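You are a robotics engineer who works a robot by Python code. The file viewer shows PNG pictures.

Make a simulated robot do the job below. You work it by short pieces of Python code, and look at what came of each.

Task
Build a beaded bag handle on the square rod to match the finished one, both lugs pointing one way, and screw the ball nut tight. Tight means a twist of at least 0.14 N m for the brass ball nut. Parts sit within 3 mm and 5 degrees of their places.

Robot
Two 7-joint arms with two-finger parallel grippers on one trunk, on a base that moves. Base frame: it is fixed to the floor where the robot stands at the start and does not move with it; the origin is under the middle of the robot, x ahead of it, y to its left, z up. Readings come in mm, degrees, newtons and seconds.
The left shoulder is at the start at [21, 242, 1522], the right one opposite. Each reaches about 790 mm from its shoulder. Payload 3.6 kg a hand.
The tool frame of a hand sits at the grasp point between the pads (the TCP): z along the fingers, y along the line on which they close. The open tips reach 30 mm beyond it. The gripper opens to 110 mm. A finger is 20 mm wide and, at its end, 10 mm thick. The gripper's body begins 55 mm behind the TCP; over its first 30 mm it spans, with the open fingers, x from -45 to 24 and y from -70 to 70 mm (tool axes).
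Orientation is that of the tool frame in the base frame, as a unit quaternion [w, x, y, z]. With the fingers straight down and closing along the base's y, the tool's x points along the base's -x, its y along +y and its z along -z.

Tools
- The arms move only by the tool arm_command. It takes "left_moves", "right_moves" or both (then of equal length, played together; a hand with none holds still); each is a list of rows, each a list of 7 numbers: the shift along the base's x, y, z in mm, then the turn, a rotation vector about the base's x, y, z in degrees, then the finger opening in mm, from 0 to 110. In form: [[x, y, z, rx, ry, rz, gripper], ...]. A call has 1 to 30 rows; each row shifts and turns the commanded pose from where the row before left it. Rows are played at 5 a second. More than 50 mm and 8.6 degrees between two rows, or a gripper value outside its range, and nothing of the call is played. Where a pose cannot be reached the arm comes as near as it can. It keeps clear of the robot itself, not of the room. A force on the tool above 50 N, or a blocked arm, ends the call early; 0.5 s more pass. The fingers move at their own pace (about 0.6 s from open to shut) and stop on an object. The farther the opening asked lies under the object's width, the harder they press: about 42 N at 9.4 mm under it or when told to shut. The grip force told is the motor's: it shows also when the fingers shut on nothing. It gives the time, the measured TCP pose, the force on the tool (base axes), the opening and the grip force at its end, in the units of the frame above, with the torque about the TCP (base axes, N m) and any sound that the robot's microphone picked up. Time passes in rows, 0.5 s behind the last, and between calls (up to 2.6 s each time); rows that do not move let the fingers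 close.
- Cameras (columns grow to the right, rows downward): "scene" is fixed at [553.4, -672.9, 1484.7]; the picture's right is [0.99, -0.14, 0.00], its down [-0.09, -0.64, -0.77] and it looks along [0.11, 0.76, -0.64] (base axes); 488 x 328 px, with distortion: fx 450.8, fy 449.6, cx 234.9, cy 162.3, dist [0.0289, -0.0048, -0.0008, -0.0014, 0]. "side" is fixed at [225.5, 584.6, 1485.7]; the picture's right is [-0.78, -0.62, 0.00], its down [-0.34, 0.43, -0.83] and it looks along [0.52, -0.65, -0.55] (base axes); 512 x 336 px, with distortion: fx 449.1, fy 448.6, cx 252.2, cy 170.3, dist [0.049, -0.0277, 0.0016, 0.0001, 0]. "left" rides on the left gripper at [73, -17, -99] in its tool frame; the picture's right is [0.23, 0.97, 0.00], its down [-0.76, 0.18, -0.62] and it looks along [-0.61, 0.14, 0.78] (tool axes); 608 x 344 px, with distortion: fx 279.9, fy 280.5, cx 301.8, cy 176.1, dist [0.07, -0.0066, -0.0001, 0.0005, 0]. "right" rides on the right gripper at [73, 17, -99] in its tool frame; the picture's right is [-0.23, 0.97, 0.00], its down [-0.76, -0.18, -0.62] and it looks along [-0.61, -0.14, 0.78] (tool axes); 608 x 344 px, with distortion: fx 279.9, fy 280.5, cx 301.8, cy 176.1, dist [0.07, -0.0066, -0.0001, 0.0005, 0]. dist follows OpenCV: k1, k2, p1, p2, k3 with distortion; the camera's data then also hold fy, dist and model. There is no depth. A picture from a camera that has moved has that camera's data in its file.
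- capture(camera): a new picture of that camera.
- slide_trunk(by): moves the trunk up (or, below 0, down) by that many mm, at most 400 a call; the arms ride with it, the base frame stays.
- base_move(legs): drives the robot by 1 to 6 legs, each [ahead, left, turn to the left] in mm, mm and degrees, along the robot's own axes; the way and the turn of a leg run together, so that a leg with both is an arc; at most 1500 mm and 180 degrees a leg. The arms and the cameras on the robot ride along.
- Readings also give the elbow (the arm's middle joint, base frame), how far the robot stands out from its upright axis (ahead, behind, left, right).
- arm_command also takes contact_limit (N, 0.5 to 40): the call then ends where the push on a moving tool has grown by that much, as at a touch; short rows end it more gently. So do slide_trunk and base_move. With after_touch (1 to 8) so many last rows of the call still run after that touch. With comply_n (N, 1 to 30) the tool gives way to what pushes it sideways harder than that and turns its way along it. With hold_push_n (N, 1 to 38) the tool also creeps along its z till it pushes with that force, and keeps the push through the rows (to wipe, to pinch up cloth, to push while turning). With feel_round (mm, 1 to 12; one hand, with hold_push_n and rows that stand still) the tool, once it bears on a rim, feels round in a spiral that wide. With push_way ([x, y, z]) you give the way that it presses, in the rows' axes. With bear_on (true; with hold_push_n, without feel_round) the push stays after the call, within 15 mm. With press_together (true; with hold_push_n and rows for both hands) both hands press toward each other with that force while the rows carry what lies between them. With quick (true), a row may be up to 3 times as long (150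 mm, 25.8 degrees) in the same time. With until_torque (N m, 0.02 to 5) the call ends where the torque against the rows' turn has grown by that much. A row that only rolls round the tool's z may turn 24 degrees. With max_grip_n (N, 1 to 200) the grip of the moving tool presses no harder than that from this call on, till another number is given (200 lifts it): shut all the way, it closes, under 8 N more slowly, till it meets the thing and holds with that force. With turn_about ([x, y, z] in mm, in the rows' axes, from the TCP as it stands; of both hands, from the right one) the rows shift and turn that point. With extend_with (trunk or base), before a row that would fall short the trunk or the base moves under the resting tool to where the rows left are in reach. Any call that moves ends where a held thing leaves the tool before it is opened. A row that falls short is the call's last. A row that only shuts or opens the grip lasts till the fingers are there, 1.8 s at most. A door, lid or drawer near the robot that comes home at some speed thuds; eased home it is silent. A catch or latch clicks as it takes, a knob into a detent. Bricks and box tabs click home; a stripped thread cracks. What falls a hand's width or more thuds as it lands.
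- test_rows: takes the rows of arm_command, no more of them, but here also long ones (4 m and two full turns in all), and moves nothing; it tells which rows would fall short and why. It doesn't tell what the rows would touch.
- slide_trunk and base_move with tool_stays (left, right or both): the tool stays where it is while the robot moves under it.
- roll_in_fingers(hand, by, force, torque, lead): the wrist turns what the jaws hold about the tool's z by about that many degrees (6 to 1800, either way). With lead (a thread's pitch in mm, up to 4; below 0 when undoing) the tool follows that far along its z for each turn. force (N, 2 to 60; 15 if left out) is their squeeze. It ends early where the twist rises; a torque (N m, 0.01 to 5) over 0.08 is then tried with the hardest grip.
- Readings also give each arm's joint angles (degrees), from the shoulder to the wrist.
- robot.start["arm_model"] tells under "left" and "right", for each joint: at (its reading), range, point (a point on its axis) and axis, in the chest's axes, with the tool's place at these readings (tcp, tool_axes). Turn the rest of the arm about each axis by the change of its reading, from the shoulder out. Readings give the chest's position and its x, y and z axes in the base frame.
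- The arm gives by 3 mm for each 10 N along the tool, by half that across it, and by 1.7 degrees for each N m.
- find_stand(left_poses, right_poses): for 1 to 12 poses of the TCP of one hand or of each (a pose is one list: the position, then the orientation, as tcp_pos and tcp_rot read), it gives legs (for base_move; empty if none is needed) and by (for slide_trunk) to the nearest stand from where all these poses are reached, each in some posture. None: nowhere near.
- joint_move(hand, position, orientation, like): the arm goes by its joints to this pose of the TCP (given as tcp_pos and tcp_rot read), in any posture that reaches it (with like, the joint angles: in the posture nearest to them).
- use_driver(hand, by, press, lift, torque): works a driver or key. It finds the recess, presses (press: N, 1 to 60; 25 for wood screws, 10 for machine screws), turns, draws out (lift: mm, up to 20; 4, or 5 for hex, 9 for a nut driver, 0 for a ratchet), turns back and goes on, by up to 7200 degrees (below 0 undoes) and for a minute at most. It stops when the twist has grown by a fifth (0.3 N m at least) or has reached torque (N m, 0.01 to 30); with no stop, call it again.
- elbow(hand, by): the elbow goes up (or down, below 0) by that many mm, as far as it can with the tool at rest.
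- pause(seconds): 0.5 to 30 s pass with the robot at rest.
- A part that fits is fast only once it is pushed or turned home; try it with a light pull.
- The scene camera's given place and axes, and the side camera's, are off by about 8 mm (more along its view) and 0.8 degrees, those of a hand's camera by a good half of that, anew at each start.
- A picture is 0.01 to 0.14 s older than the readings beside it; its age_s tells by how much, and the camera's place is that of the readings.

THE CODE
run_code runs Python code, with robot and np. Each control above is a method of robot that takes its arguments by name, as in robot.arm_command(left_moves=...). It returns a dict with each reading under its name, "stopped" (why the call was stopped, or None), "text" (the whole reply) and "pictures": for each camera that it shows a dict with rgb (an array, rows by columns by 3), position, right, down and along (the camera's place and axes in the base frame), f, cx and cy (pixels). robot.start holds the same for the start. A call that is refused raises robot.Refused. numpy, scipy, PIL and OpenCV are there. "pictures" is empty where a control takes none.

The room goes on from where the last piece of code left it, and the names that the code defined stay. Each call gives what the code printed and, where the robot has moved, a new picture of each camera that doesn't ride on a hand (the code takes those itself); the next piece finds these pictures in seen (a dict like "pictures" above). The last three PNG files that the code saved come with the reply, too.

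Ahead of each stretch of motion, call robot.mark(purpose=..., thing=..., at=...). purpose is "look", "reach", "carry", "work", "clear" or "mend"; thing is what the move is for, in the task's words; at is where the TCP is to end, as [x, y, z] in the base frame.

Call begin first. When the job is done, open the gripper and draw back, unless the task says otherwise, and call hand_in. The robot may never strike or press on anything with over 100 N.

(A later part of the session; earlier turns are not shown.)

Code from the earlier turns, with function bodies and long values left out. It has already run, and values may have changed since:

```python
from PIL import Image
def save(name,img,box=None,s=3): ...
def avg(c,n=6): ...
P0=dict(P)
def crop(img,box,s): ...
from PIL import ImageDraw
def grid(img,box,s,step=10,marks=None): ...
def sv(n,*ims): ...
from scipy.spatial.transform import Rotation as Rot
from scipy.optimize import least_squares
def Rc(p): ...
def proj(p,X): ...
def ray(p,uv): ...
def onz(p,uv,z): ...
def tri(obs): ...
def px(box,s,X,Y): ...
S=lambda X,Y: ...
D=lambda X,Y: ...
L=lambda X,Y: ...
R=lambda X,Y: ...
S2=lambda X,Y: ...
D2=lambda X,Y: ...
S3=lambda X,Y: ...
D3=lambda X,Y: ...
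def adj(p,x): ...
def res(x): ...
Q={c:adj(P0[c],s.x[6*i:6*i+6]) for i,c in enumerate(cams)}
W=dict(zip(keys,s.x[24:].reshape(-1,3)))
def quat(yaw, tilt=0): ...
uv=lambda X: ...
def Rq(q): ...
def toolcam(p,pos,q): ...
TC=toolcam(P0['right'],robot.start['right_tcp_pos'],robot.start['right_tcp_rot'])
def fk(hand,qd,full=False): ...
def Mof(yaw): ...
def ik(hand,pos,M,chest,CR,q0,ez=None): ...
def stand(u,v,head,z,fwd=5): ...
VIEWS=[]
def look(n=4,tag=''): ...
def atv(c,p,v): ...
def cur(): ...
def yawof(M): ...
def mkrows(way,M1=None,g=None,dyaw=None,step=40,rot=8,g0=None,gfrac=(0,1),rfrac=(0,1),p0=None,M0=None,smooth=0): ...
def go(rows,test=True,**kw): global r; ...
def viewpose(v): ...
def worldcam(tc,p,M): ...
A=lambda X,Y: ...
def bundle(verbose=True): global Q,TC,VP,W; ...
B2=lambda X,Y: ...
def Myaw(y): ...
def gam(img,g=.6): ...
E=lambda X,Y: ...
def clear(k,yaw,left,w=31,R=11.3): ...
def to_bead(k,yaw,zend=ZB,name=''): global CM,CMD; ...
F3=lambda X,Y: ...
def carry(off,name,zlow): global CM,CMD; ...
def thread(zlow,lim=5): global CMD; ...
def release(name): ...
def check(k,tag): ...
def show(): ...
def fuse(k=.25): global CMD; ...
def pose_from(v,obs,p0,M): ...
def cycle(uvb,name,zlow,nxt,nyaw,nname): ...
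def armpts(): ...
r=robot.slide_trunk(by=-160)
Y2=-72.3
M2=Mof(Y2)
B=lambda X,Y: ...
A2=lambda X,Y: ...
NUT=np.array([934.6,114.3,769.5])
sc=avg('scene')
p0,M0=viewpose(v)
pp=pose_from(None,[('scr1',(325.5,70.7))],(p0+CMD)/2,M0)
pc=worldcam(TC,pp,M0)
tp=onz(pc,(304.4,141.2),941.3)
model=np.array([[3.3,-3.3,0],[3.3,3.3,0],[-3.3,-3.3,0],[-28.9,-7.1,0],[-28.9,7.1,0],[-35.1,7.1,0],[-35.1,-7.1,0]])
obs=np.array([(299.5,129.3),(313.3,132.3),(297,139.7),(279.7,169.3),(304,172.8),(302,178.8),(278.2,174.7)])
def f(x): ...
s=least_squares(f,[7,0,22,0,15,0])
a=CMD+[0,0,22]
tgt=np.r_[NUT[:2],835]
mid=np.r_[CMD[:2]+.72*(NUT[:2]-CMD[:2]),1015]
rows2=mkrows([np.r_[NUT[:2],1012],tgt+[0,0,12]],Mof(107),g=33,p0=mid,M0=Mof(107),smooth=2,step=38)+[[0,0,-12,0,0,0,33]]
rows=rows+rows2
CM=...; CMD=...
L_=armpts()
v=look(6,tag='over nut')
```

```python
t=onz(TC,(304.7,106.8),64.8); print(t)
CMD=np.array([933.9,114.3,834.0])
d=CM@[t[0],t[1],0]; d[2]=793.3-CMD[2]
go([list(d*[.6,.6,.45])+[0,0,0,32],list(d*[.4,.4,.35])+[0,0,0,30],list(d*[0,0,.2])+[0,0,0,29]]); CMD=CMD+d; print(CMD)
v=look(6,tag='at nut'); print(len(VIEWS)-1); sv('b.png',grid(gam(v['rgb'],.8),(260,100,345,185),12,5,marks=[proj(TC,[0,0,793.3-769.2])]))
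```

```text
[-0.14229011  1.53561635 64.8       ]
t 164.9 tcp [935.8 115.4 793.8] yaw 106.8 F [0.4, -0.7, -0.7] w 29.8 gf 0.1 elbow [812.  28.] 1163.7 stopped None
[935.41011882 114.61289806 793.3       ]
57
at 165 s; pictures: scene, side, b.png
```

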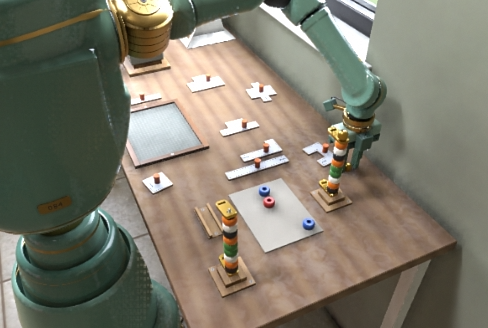

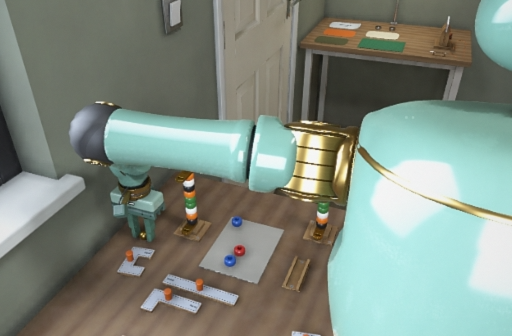

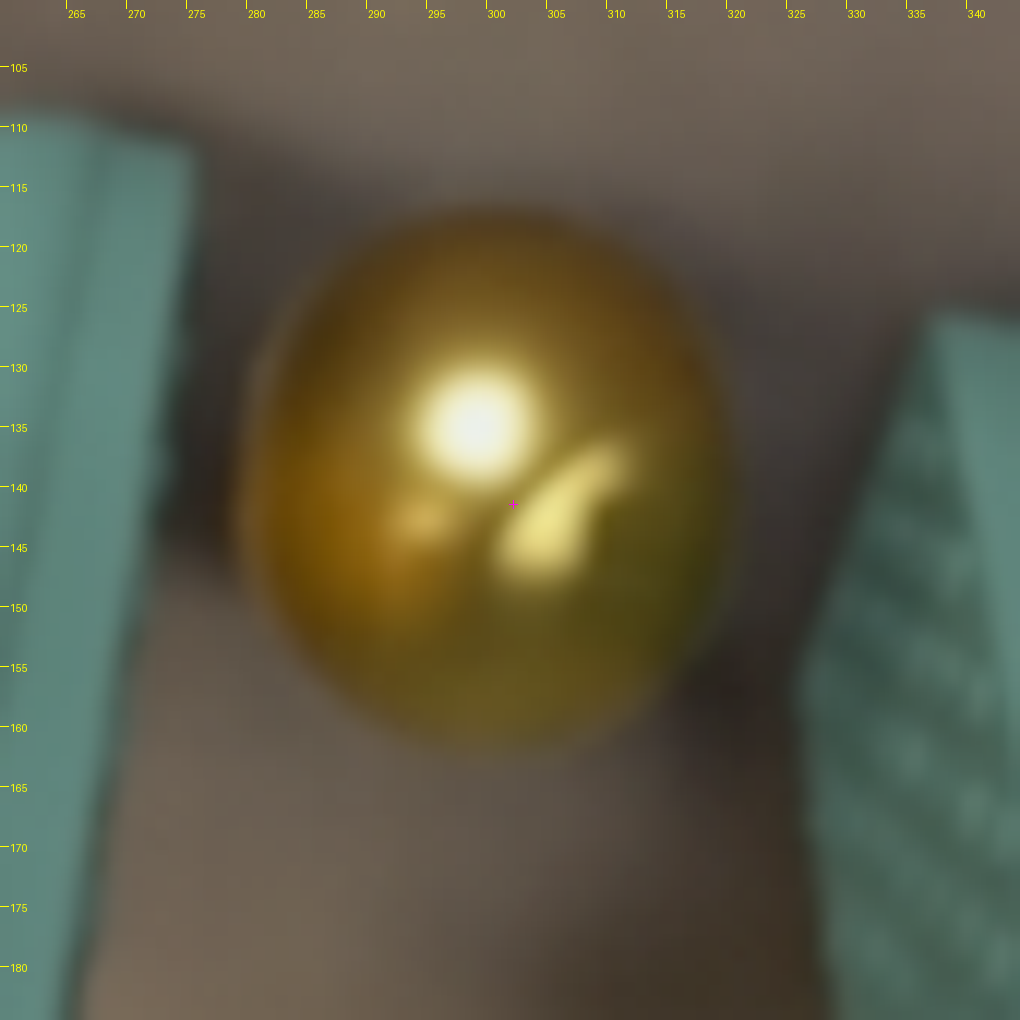

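```python
d=CM@[.4,-.9,0]
go([list(d)+[0,0,0,29],[0,0,0,0,0,0,0]],test=False); CMD=CMD+d
g_=look(4,tag='nut gripped'); print(len(VIEWS)-1)
assert 17<r['left_grip_width']<23
TIP2=np.array([610.55,-153.1,941.3]); ax_=TIP2-np.array([612.3,-160.8,775]); ax_/=np.linalg.norm(ax_)
tilt=np.cross([0,0,1],ax_); MN=Rot.from_rotvec(tilt).as_matrix()@Mof(107)
tgt=TIP2-MN@[0,-28,48]
robot.mark(purpose='carry',thing='ball nut',at=list(TIP2+ax_*32))
a=CMD+[0,0,12]
mid=np.r_[NUT[:2]+.45*(tgt[:2]-NUT[:2]),1014]
rows=[[0,0,4,0,0,0,0],[0,0,8,0,0,0,0]]+mkrows([np.r_[CMD[:2],1014],mid,tgt+MN@[0,12,-3]],MN,g=0,p0=a,M0=CM,smooth=2,step=28,rfrac=(.5,1))+[list(MN@[0,-12,3])+[0,0,0,0]]
if go(rows) and not r['stopped']: CMD=tgt; CM=MN
print(CMD,r['left_joint angles'],cur()[1][:,2],MN[:,2])
v=look(6,tag='nut before rod'); print(len(VIEWS)-1); sv('a.png',grid(gam(g_['rgb'],.8),(260,100,345,185),7,5)); sv('b.png',grid(gam(v['rgb'],.8),(205,0,355,190),7,10))
```

```text
t 165.9 tcp [934.7 114.9 792.5] yaw 106.8 F [-1.3, -0.4, -0.5] w 18.7 gf 41.7 elbow [812.  28.] 1163.7 stopped None
58
t 171.2 tcp [ 636.3 -142.4  991.1] yaw 106.8 F [0.0, 0.7, -0.4] w 18.7 gf 41.8 elbow [ 787. -141.] 1109.7 stopped None
[ 636.82269007 -142.69668266  989.14889492] [72.2, 65.6, -54.3, 131.5, 133.2, -129.7, 103.9] [ 0.00703376 -0.04753733 -0.9988447 ] [ 0.01050737 -0.04623242 -0.99887545]
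59
at 171 s; pictures: scene, side, a.png, b.png
```

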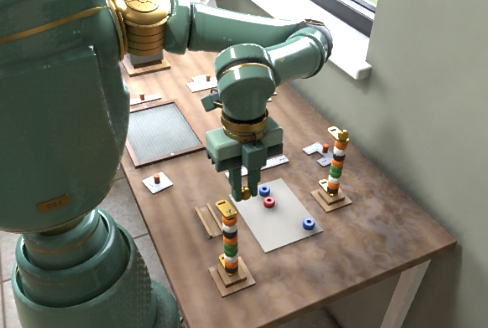

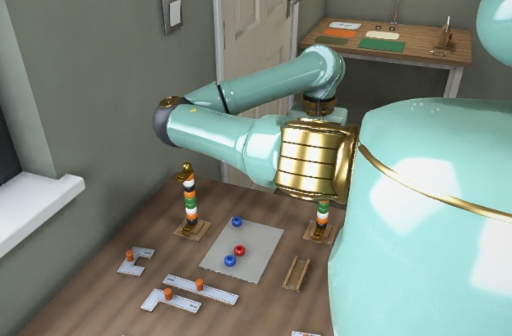

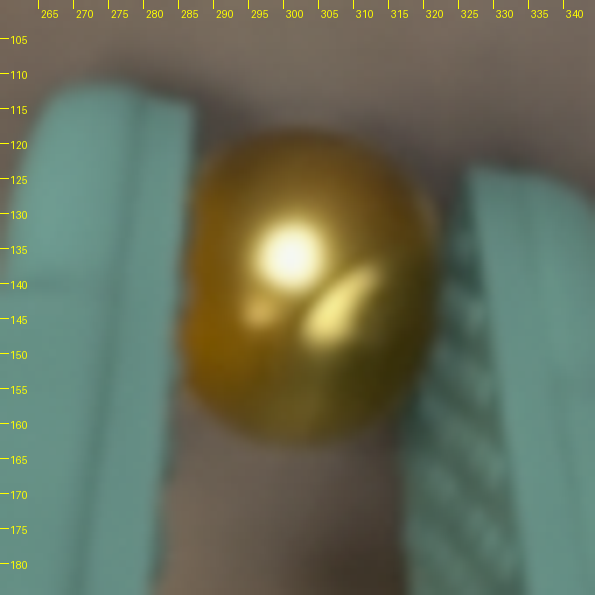

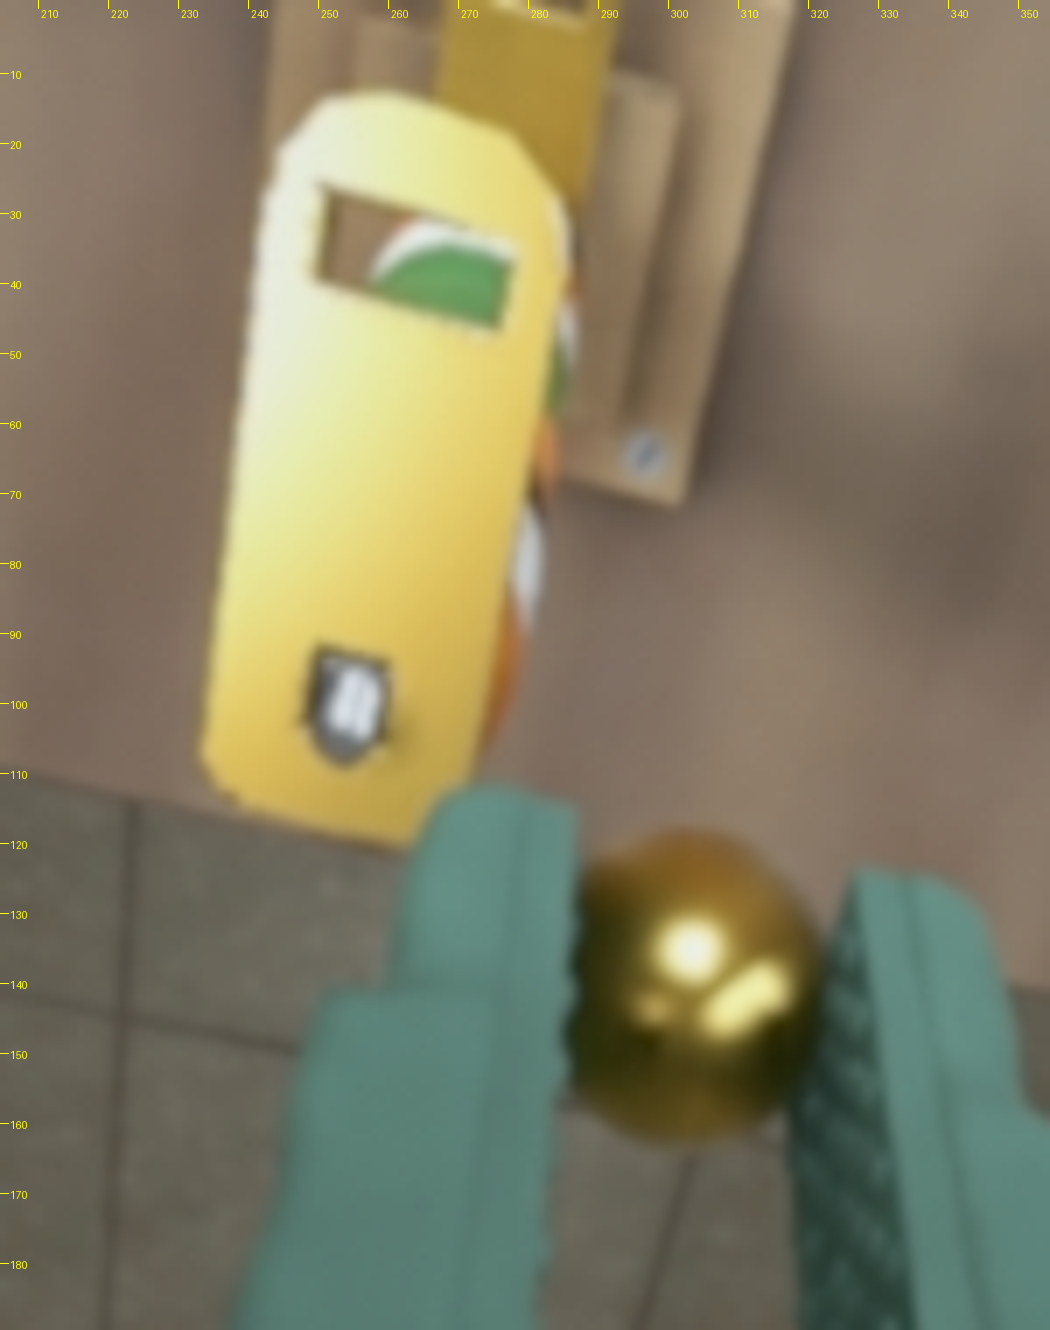

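```python
v=VIEWS[59]; p0,M0=viewpose(v); W['tip2']=TIP2
pp=pose_from(None,[('scr2',(296.4,64.3)),('tip2',(253.5,106.7))],(p0+CMD)/2,M0); print(p0,pp,(TIP2-pp)@M0)
for z in (48,49,50): print(z,onz(TC,(253.5,106.7),z).round(2))
tt=onz(TC,(253.5,106.7),48.8)
# slot in the tool frame: on its ray, 32 mm from the hole
hole=onz(TC,(254.2,98.3),48.8+4.6); print('hole',hole)
dr=ray(TC,(263.6,36.4)); ts=np.linspace(100,220,2401); X=TC['position']+ts[:,None]*dr; e=np.abs(np.linalg.norm(X-hole,axis=1)-32)+ (X[:,2]<hole[2])*9; slot=X[e.argmin()]; print('slot',slot,e.min())
REL=slot-tt; print('slot-tip',REL)
print('nut',[onz(TC,(302.2,140.6),z).round(2) for z in (23,24,25)])
d=M0@np.array([tt[0]-.3,tt[1]-0,48.8-36.5])
go([list(M0@np.array([tt[0]-.3,tt[1],0])*f1+M0@[0,0,12.3]*f2)+[0,0,0,0] for f1,f2 in((.5,.2),(.4,.35),(.1,.45))]); CMD=pp+d; print(CMD)
v=look(6,tag='nut over tip'); print(len(VIEWS)-1)
sv('b.png',grid(gam(v['rgb'],.8),(260,20,360,180),8,10,marks=[proj(TC,np.array([.3,0,36.5])+REL),proj(TC,[.3,0,36.5])]))
```

```text
[ 636.54577293 -142.54507445  991.07948837] [ 637.3198002  -143.08258326  990.48338742] [  0.45146787 -28.16022182  49.42443245]
48 [  1.02 -27.85  48.  ]
49 [  0.52 -27.93  49.  ]
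50 [ 2.0e-02 -2.8e+01  5.0e+01]
hole [  3.39386319 -28.46097394  53.4       ]
slot [ 31.82923209 -28.71384583  68.07715364] 0.0008279183370163423
slot-tip [31.21271276 -0.80039674 19.27715364]
nut [array([ 1.19, -0.34, 23.  ]), array([ 0.59, -0.2 , 24.  ]), array([-1.0e-02, -5.0e-02,  2.5e+01])]
t 172.0 tcp [ 611.  -149.   977.6] yaw 106.9 F [0.1, -0.4, -0.8] w 18.7 gf 42.4 elbow [ 776. -160.] 1098.8 stopped None
[ 610.5892844  -151.43321012  978.38804202]
60
at 172 s; pictures: scene, side, b.png
```

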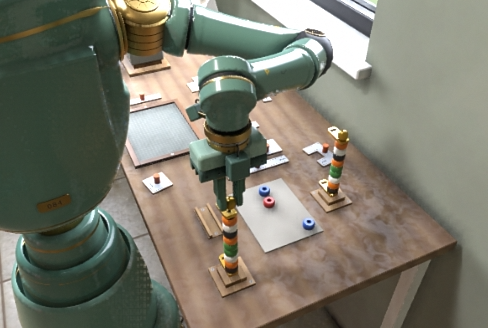

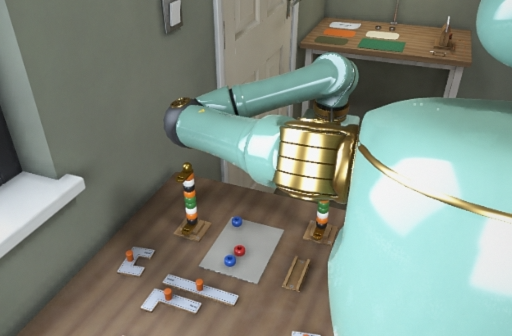

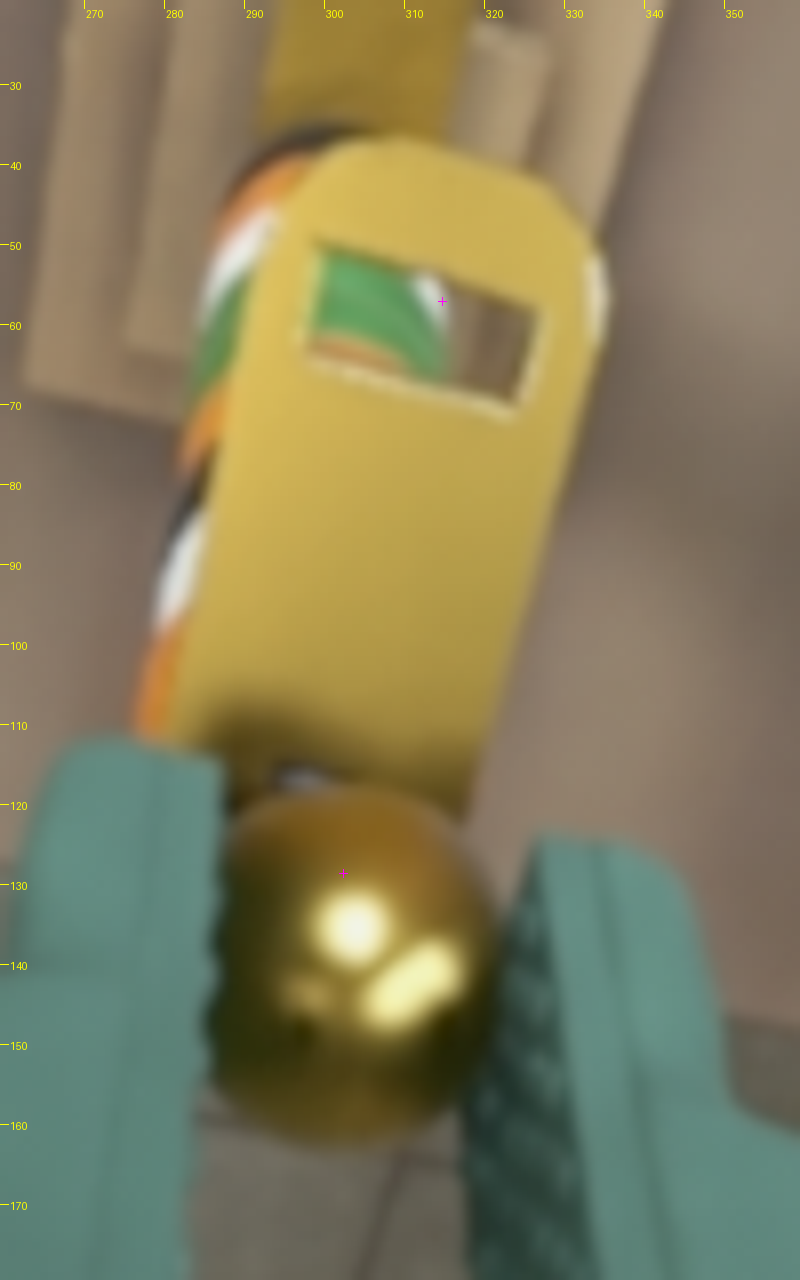

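```python
for z in (35.5,36.5): print(z,(onz(TC,(312.4,60.6),z+REL[2])-REL).round(2))
c0=onz(TC,(249.3,91.3),48.8+6)-tt; print([(onz(TC,(293.7,114.7),z+6)-c0).round(2) for z in (35.5,36.5)])
t=onz(TC,(312.4,60.6),36+REL[2])-REL
d=MN@np.array([t[0]-.3,t[1]+.1,0]); print(d)
rows=[list(d)+[0,0,0,0]]+[list(MN@[0,0,.8])+[0,0,0,0]]*12
go(rows,contact_limit=3)
v=look(6,tag='nut on tip'); print(len(VIEWS)-1)
sc=avg('scene')
sv('b.png',grid(gam(v['rgb'],.8),(260,20,360,180),7,10,marks=[proj(TC,np.array([.3,0,z])+REL) for z in (33.4,31.4,29.4)]),grid(gam(sc['rgb'],.8),(205,180,260,240),14,5))
```

```text
35.5 [-1.33 -0.91 35.5 ]
36.5 [-1.61 -0.81 36.5 ]
[array([-0.8, -2.1, 35.5]), array([-1.3 , -2.02, 36.5 ])]
[-0.20997345 -1.91106356  0.08624381]
t 175.2 tcp [ 611.9 -152.4  969.5] yaw 106.9 F [0.0, 0.8, 2.0] w 18.5 gf 42.0 elbow [ 776. -160.] 1090.8 stopped stopped in row 13 (left hand): the force on the tool changed by as much as was asked; the commanded pose now lies on the row's line, as far along as the tool got
  >> stopped in row 13 (left hand): the force on the tool changed by as much as was asked; the commanded pose now lies on the row's line, as far along as the tool got
61
at 175 s; pictures: scene, side, b.png
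```

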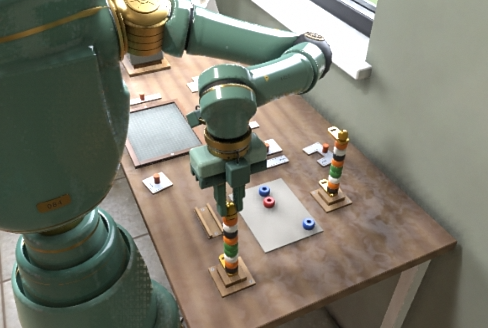

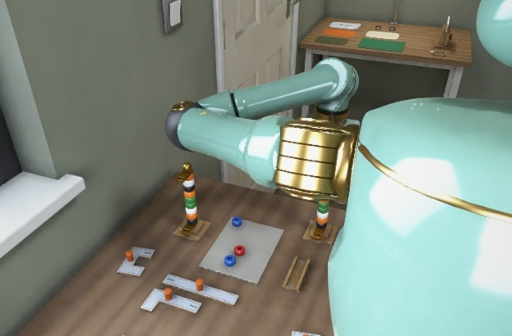

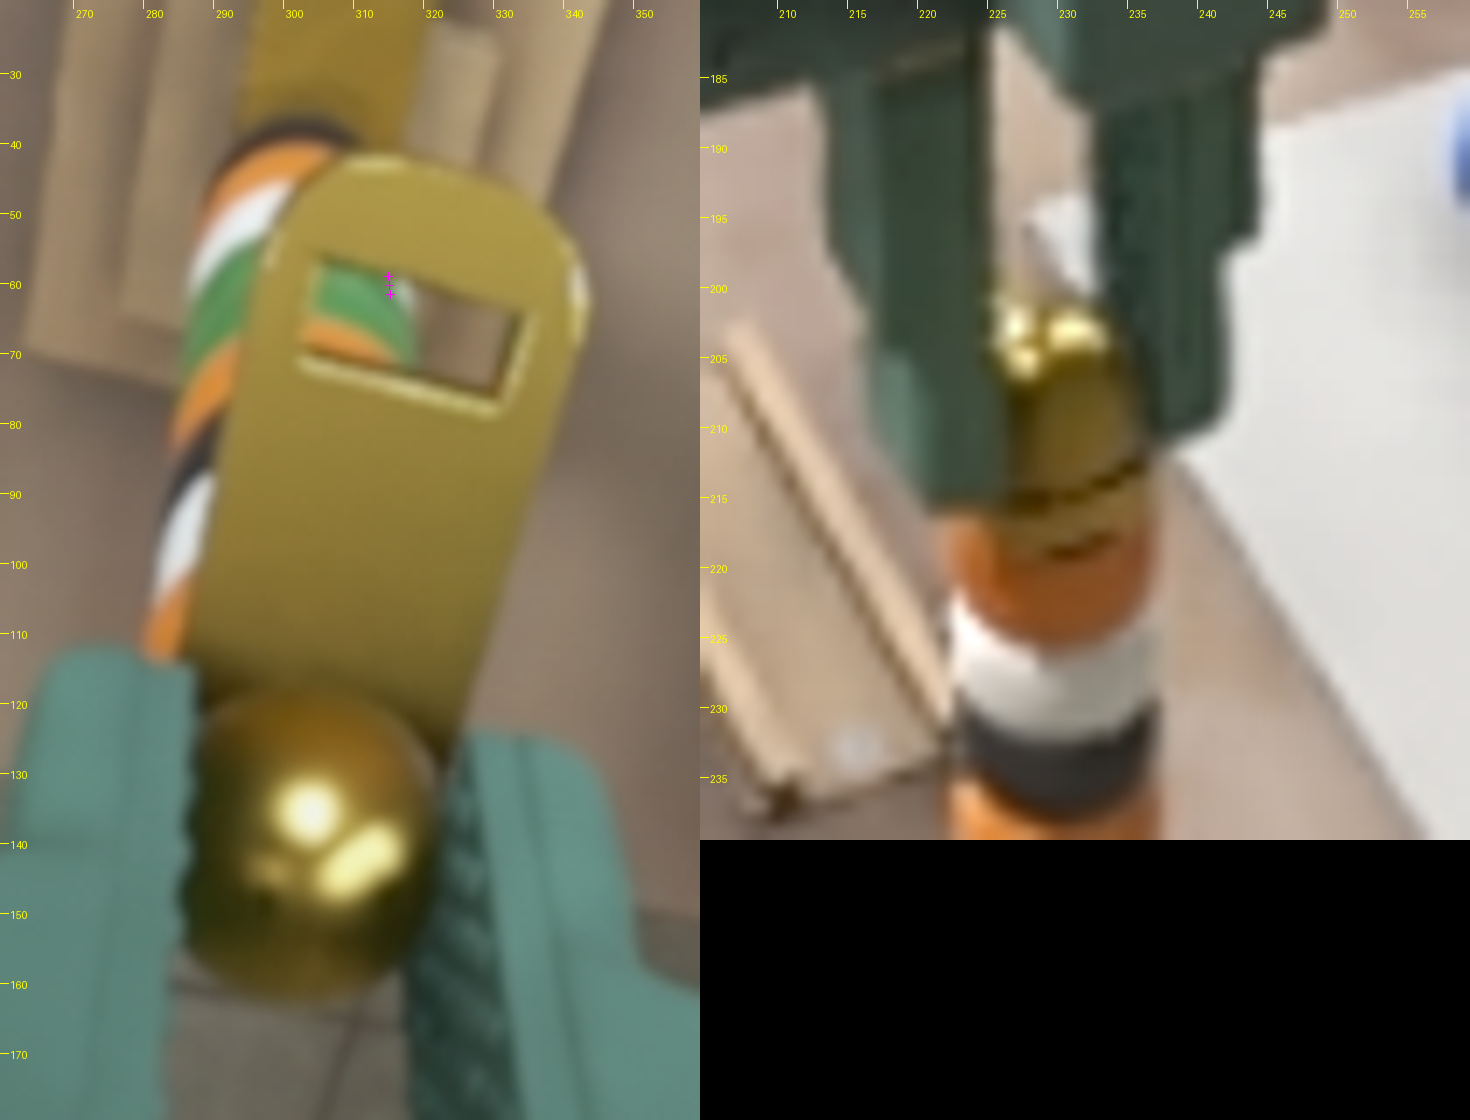

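```python
B=lambda X,Y:px((260,20),7,X,Y)
cs=[B(316,252),B(530,313),B(500,407),B(303,356)]
for z in (36,39,42): 
    s_=onz(TC,cs,z); print(z,s_.mean(0).round(2),np.linalg.norm(s_[0]-s_[1]).round(1),np.degrees(np.arctan2(s_.mean(0)[1],s_.mean(0)[0])).round(1))
e=onz(TC,[B(262,270),B(190,640),B(580,350),B(450,740)],37); print(np.degrees(np.arctan2(*(e[0]-e[1])[1::-1])),np.degrees(np.arctan2(*(e[2]-e[3])[1::-1])),e.round(1))
```

```text
36 [33.16 -0.2  36.  ] 14.5 -0.3
39 [32.25  0.19 39.  ] 14.8 0.3
42 [31.35  0.57 42.  ] 15.1 1.0
-0.9342641768409082 0.6899825331616762 [[ 34.4 -10.6  37. ]
 [  8.2 -10.2  37. ]
 [ 34.3  11.   37. ]
 [  4.7  10.7  37. ]]
at 175 s; pictures: none, as the robot has not moved
```

```python
robot.mark(purpose='work',thing='ball nut',at=[611.3,-152.6,966.5])
r=robot.roll_in_fingers(hand='left',by=1800,force=15,torque=0.2,lead=0.8); show(); print(r['left_moment'],r['left_joint angles'],cur()[1][:,2])
v=look(6,tag='after roll'); print(len(VIEWS)-1); sc=avg('scene')
sv('a.png',grid(v['rgb'],(0,0,608,344),2,20))
sv('b.png',grid(gam(v['rgb'],.8),(230,20,390,200),5,10),grid(gam(sc['rgb'],.8),(205,180,260,300),8,5))
```

```text
Traceback (most recent call last):
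  File "code68", line 3, in <module>
    r=robot.roll_in_fingers(hand='left',by=1800,force=15,torque=0.2,lead=0.8); show(); print(r['left_moment'],r['left_joint angles'],cur()[1][:,2])
Refused: the controller broke the call off; the robot may have moved
at 241 s; pictures: scene, side
```

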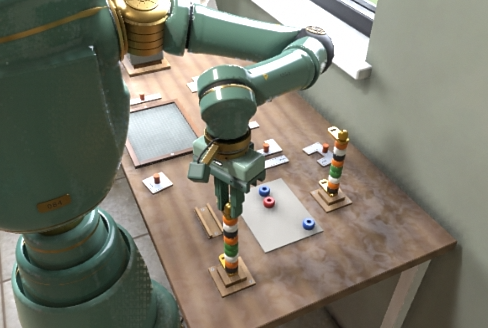

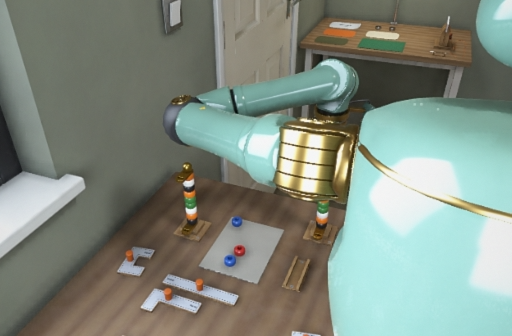

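```python
r=robot.pause(seconds=0.5); show(); print(r['text'])
v=look(6,tag='after roll'); print(len(VIEWS)-1); sc=avg('scene')
sv('a.png',grid(v['rgb'],(0,0,608,344),2,20))
sv('b.png',grid(gam(v['rgb'],.8),(230,20,390,220),5,10),grid(gam(sc['rgb'],.8),(205,180,260,300),8,5))
```

```text
t 241.7 tcp [ 610.7 -153.8  967.4] yaw -138.7 F [1.1, -0.1, -0.2] w 18.5 gf 42.2 elbow [ 779. -157.] 1103.2 stopped None
clock: 241.7
left_tcp_pos: [610.7, -153.8, 967.4]
left_tcp_rot: [-0.004, -0.353, 0.935, -0.023]
left_force: [1.1, -0.1, -0.2]
left_mean force: [-0.7, 0.17, 0.21]
left_moment: [0.0, 0.13, -0.04]
left_grip_width: 18.5
left_gripper_force: 42.2
left_joint angles: [75.0, 61.8, -62.9, 132.4, 126.0, -124.3, -139.8]
left_elbow: [790.6, 77.6, 1103.2]
right_tcp_pos: [211.1, -298.8, 700.0]
right_tcp_rot: [0.0, 0.562, 0.827, 0.0]
right_force: [-0.1, -0.1, 0.2]
right_mean force: [0.06, -0.46, -0.22]
right_moment: [-0.01, -0.03, -0.04]
right_grip_width: 109.9
right_gripper_force: 0.0
right_joint angles: [77.1, 36.8, -116.2, 106.4, -142.1, 70.4, -116.4]
right_elbow: [-28.9, -335.7, 1047.6]
trunk travel left (down, up): [-278.0, 485.0]
robot x, y, heading: [233.7, 110.2, -68.4]
stands out: [445.0, 324.0, 573.0, 480.0]
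chest position: [256.0, 56.4, 1163.7]
chest axes: [[0.362, -0.9169, -0.168], [0.9301, 0.3673, -0.0001], [0.0618, -0.1563, 0.9858]]
62
at 242 s; pictures: scene, side, a.png, b.png
```

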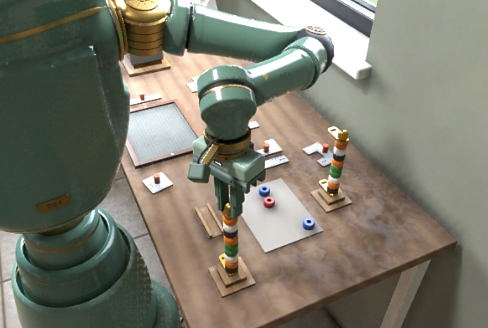

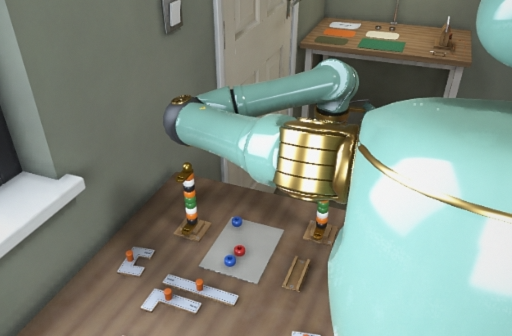

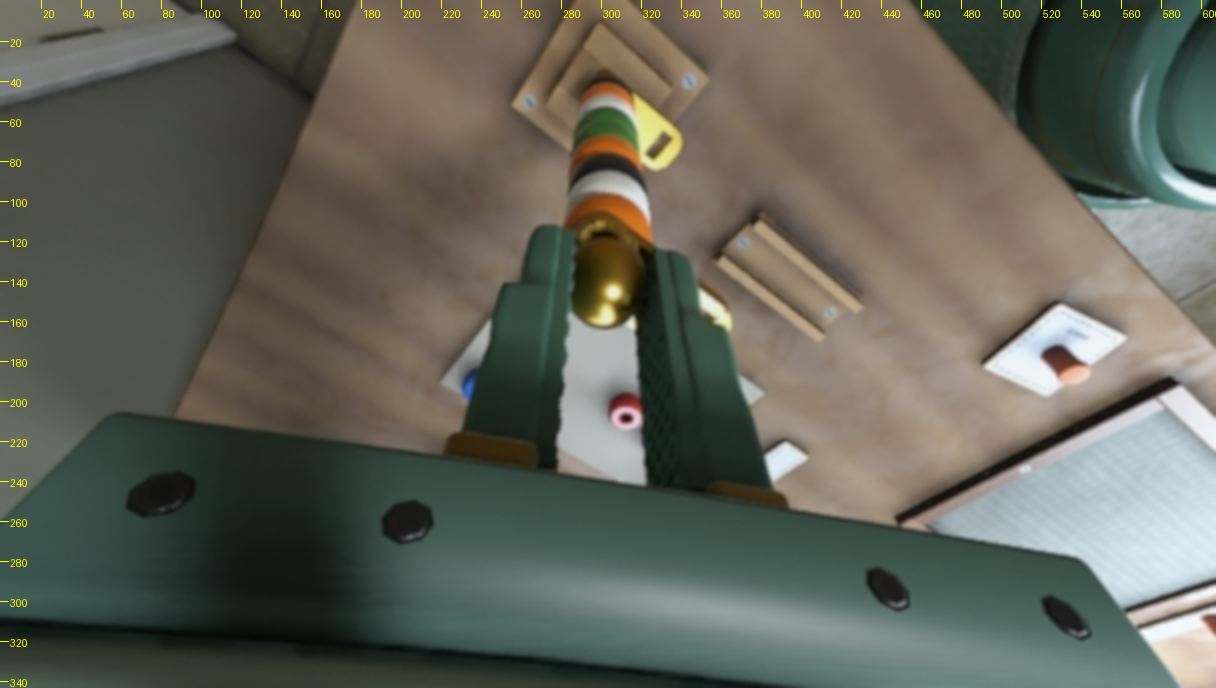

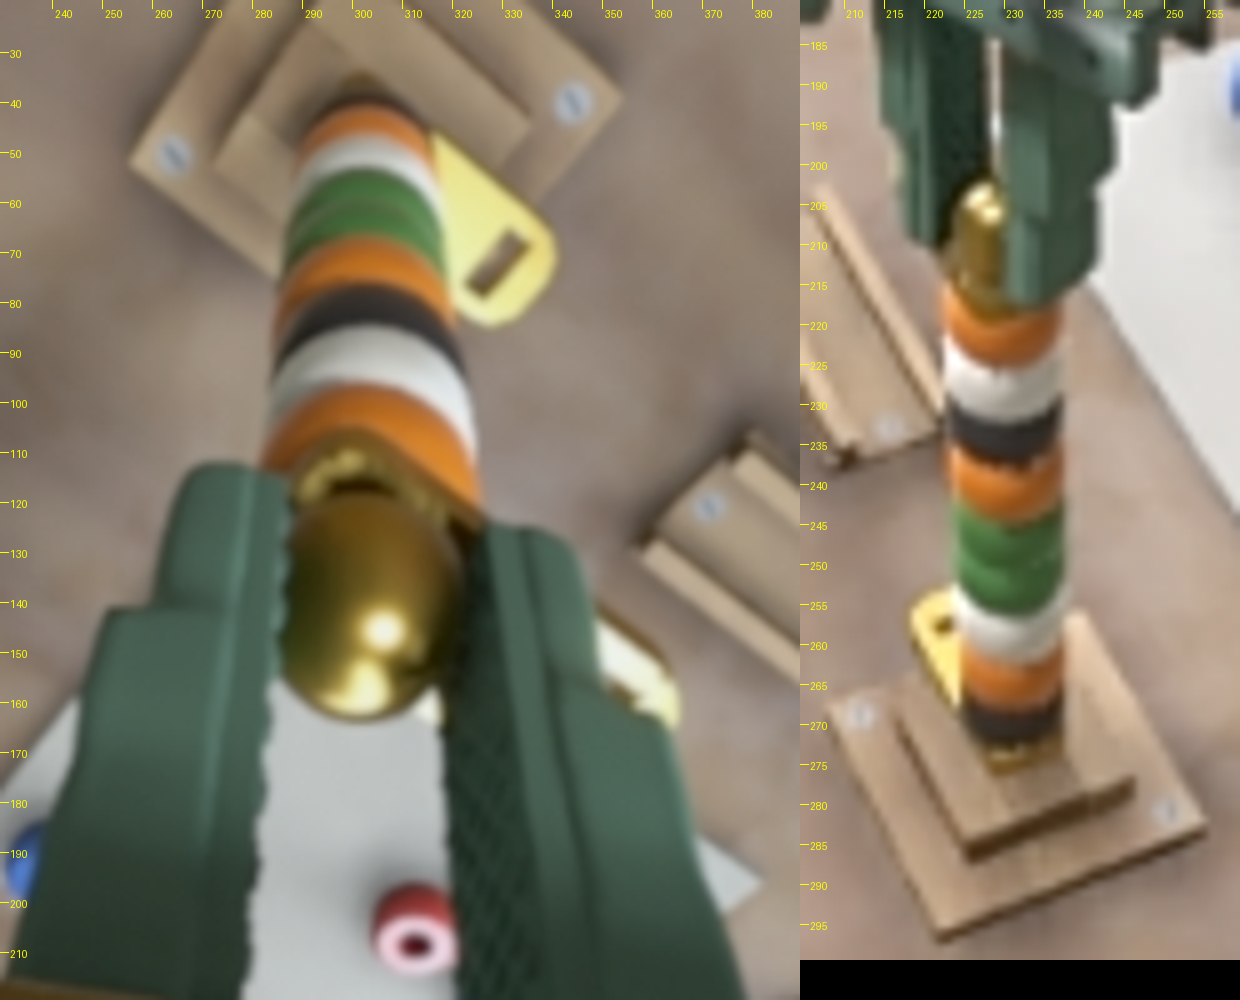

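```python
def zrows(deg,n,g=0,dz=0):
    z=MN[:,2]; return [[float(x) for x in np.r_[z*dz/n,z*deg/n,g]] for _ in range(n)]
print(cur()[1][:,2],MN[:,2])
robot.mark(purpose='work',thing='ball nut',at=[610.7,-153.5,967])
go(zrows(24,16),until_torque=0.2); print(r['text'])
```

```text
[ 0.00876344 -0.04586248 -0.99890932] [ 0.01050737 -0.04623242 -0.99887545]
t 245.8 tcp [ 609.6 -151.8  966.7] yaw -162.4 F [0.3, -0.7, -1.8] w 18.5 gf 41.9 elbow [ 776. -159.] 1095.6 stopped None
clock: 245.8
left_tcp_pos: [609.6, -151.8, 966.7]
left_tcp_rot: [0.001, -0.153, 0.988, -0.027]
left_force: [0.3, -0.7, -1.8]
left_moment: [-0.11, -0.1, 0.03]
left_grip_width: 18.5
left_gripper_force: 41.9
left_joint angles: [71.8, 61.2, -59.1, 132.9, 126.7, -126.8, -162.0]
left_elbow: [788.5, 74.3, 1095.6]
right_tcp_pos: [211.3, -299.0, 699.9]
right_tcp_rot: [0.0, 0.562, 0.827, 0.0]
right_force: [-0.2, 0.6, 0.2]
right_moment: [0.01, 0.0, -0.01]
right_grip_width: 109.9
right_gripper_force: 0.1
right_joint angles: [77.1, 36.8, -116.2, 106.5, -142.1, 70.4, -116.4]
right_elbow: [-28.9, -335.7, 1047.6]
left joints allow a turn about the tool's z of: [30.0, -350.0]
trunk travel left (down, up): [-278.0, 485.0]
robot x, y, heading: [233.7, 110.2, -68.4]
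stands out: [439.0, 324.0, 573.0, 480.0]
chest position: [256.3, 56.1, 1163.6]
chest axes: [[0.3619, -0.9169, -0.1684], [0.9301, 0.3672, -0.0003], [0.0621, -0.1565, 0.9857]]
at 246 s; pictures: scene, side
```

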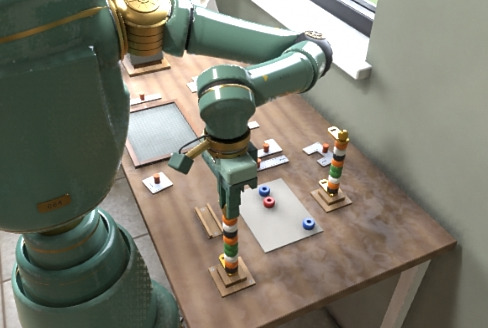

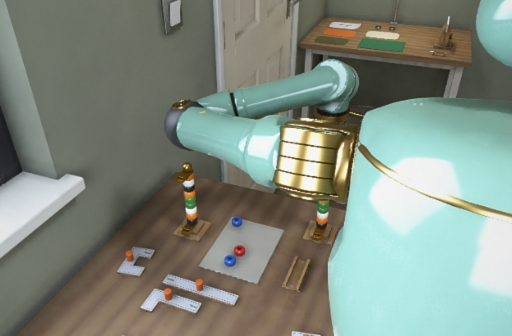

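```python
try:
    r=robot.roll_in_fingers(hand='left',by=400,force=15,torque=0.2,lead=0.8)
except robot.Refused as e:
    print('refused',e); r=robot.pause(seconds=0.5)
show(); print(r['left_moment'],r['left_joint angles'],cur()[1][:,2])
v=look(6,tag='after roll 2'); print(len(VIEWS)-1); sc=avg('scene')
sv('b.png',grid(gam(v['rgb'],.8),(230,20,390,220),5,10),grid(gam(sc['rgb'],.8),(205,180,260,300),8,5))
```

```text
t 279.7 tcp [ 609.5 -152.3  966.9] yaw -154.6 F [0.3, 0.9, -0.5] w 30.6 gf 0.1 elbow [ 777. -160.] 1102.1 stopped the twist at the wrist rose to the torque asked for
  >> fingers rolled: 351.0
  >> strokes: 4
  >> stopped: the twist at the wrist rose to the torque asked for
[0.02, 0.01, 0.02] [73.7, 61.7, -61.4, 132.6, 126.2, -124.8, -155.6] [ 0.00471184 -0.04813877 -0.99882954]
63
at 280 s; pictures: scene, side, b.png
```

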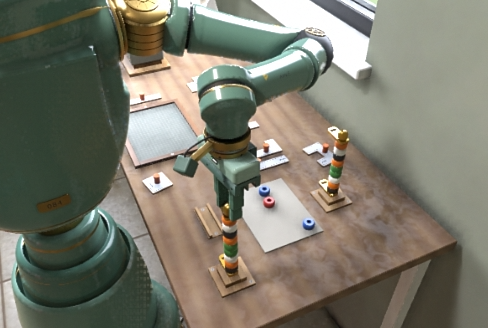

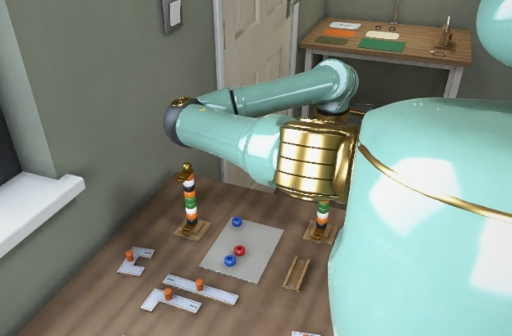

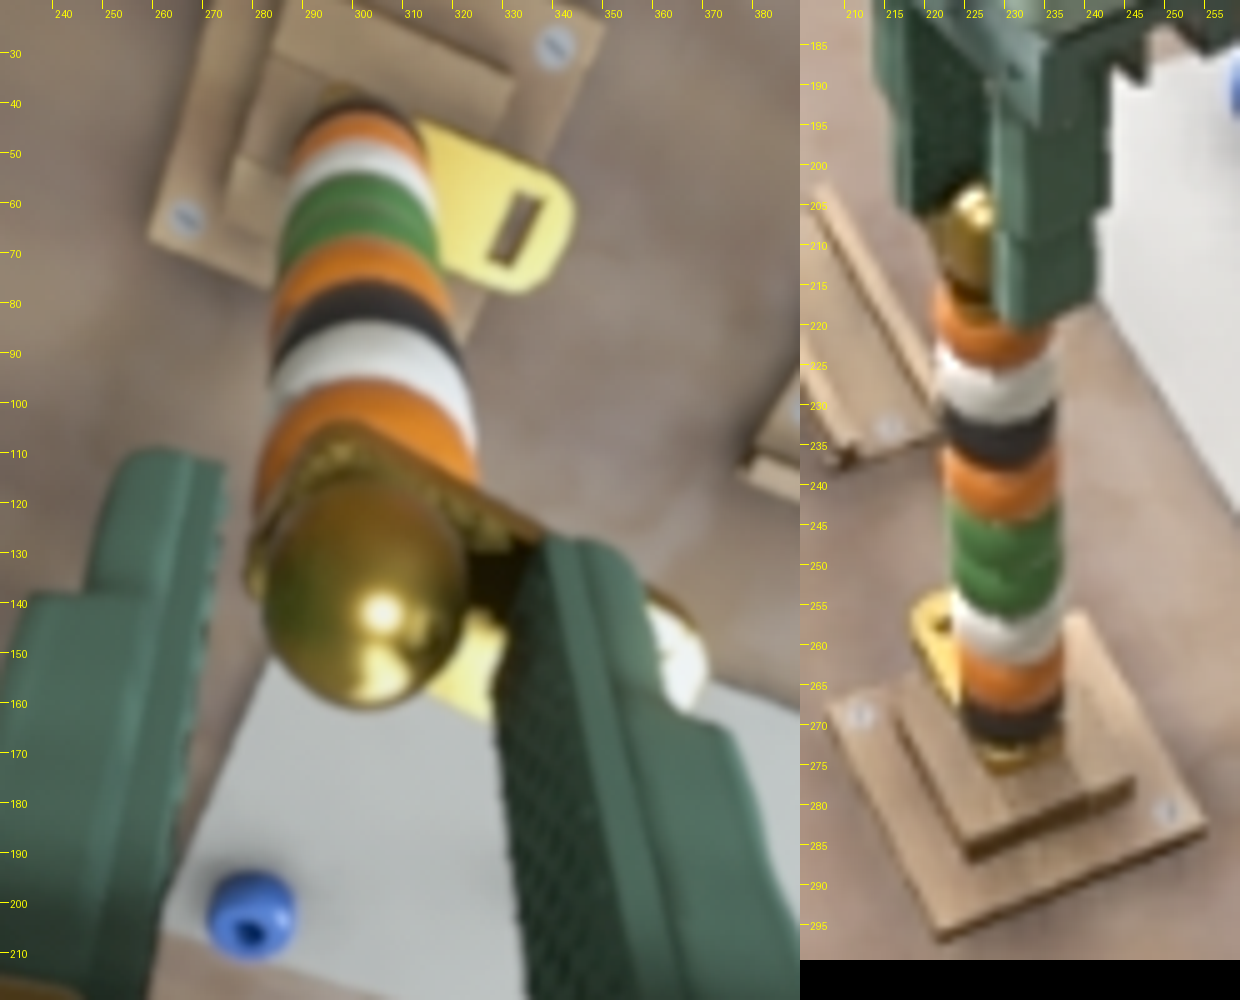

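```python
v=VIEWS[63]; p0,M0=viewpose(v)
pp=pose_from(None,[('scr2',(266.3,63)),('scr1',(340.3,29.2)),('b2',(279.8,206.3))],p0,M0); print(p0,pp)
nt=onz(TC,(302.3,139.0),24.8); nw=pp+M0@nt; print('nut',nt,nw)
base=(W['scr1']+W['scr2'])/2; print('lean',nw[:2]-base[:2],np.degrees(np.linalg.norm(nw[:2]-base[:2])/(nw[2]-770)))
pc=worldcam(TC,pp,M0); sl=onz(pc,(332.7,65.4),783.5); d=sl-base; print('bottom lug',np.degrees(np.arctan2(d[1],d[0])),np.linalg.norm(d[:2]))
B=lambda X,Y:px((230,20),5,X,Y)
e=onz(TC,[B(365,432),B(540,530),B(650,583)],38.5); ew=e@M0.T; print('top lug edge',np.degrees(np.arctan2(*(ew[2]-ew[0])[1::-1])))
e=onz(pc,[B(425,121),B(545,173)],783.5); print('bottom lug edge',np.degrees(np.arctan2(*(e[1]-e[0])[1::-1])))
```

```text
[ 609.52375425 -152.46658485  966.88206934] [ 609.41434709 -152.27807181  967.24145987]
nut [ 1.03141789 -0.24755349 24.8       ] [ 608.68544559 -154.14804481  942.50005713]
lean [-3.53705259  6.93805115] 2.586658562480468
bottom lug 107.40972967972115 32.671059356946316
top lug edge 99.13482935186107
bottom lug edge 107.68961339185265
at 280 s; pictures: none, as the robot has not moved
```

```python
def lug_outline():
    pts=[]
    def arc(cx,cy,rr,a0,a1): return [(cx+rr*np.cos(a),cy+rr*np.sin(a)) for a in np.radians(np.linspace(a0,a1,6))]
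    pts=arc(33,2,9,90,0)+arc(33,-2,9,0,-90)+arc(-8,-7,4,-90,-180)+arc(-8,7,4,180,90); pts.append(pts[0])
    return np.array(pts),np.array([(28.9,-7.1),(35.1,-7.1),(35.1,7.1),(28.9,7.1),(28.9,-7.1)])
def overlay(v,pc,box,s,items,g=.8):
    im=Image.fromarray(grid(gam(v['rgb'],g),box,s,10)); d=ImageDraw.Draw(im)
    for c,axis,yaw,col,dzs in items:
        Rm=Rot.from_rotvec(np.cross([0,0,1],axis)).as_matrix()@Rot.from_euler('z',yaw,degrees=True).as_matrix()
        for dz in dzs:
          for poly in lug_outline():
            X=np.c_[poly,np.full(len(poly),dz)]@Rm.T+c; u_=proj(pc,X); d.line([((a-box[0]+.5)*s,(b-box[1]+.5)*s) for a,b in u_],fill=col)
    return np.array(im)
axis=nw-np.r_[base[:2],770]; axis/=np.linalg.norm(axis); ct=nw-axis*9.3
sv('a.png',overlay(v,pc,(270,30,385,185),8,[(ct,axis,107,(255,0,255),(0,-5)),(ct,axis,100,(0,255,255),(0,)),(np.r_[base[:2],784]+axis*0,axis,107,(255,0,255),(0,))]))
sv('b.png',grid(gam(v['rgb'],.8),(270,95,385,185),11,5))
```

```text
at 280 s; pictures: a.png, b.png
```

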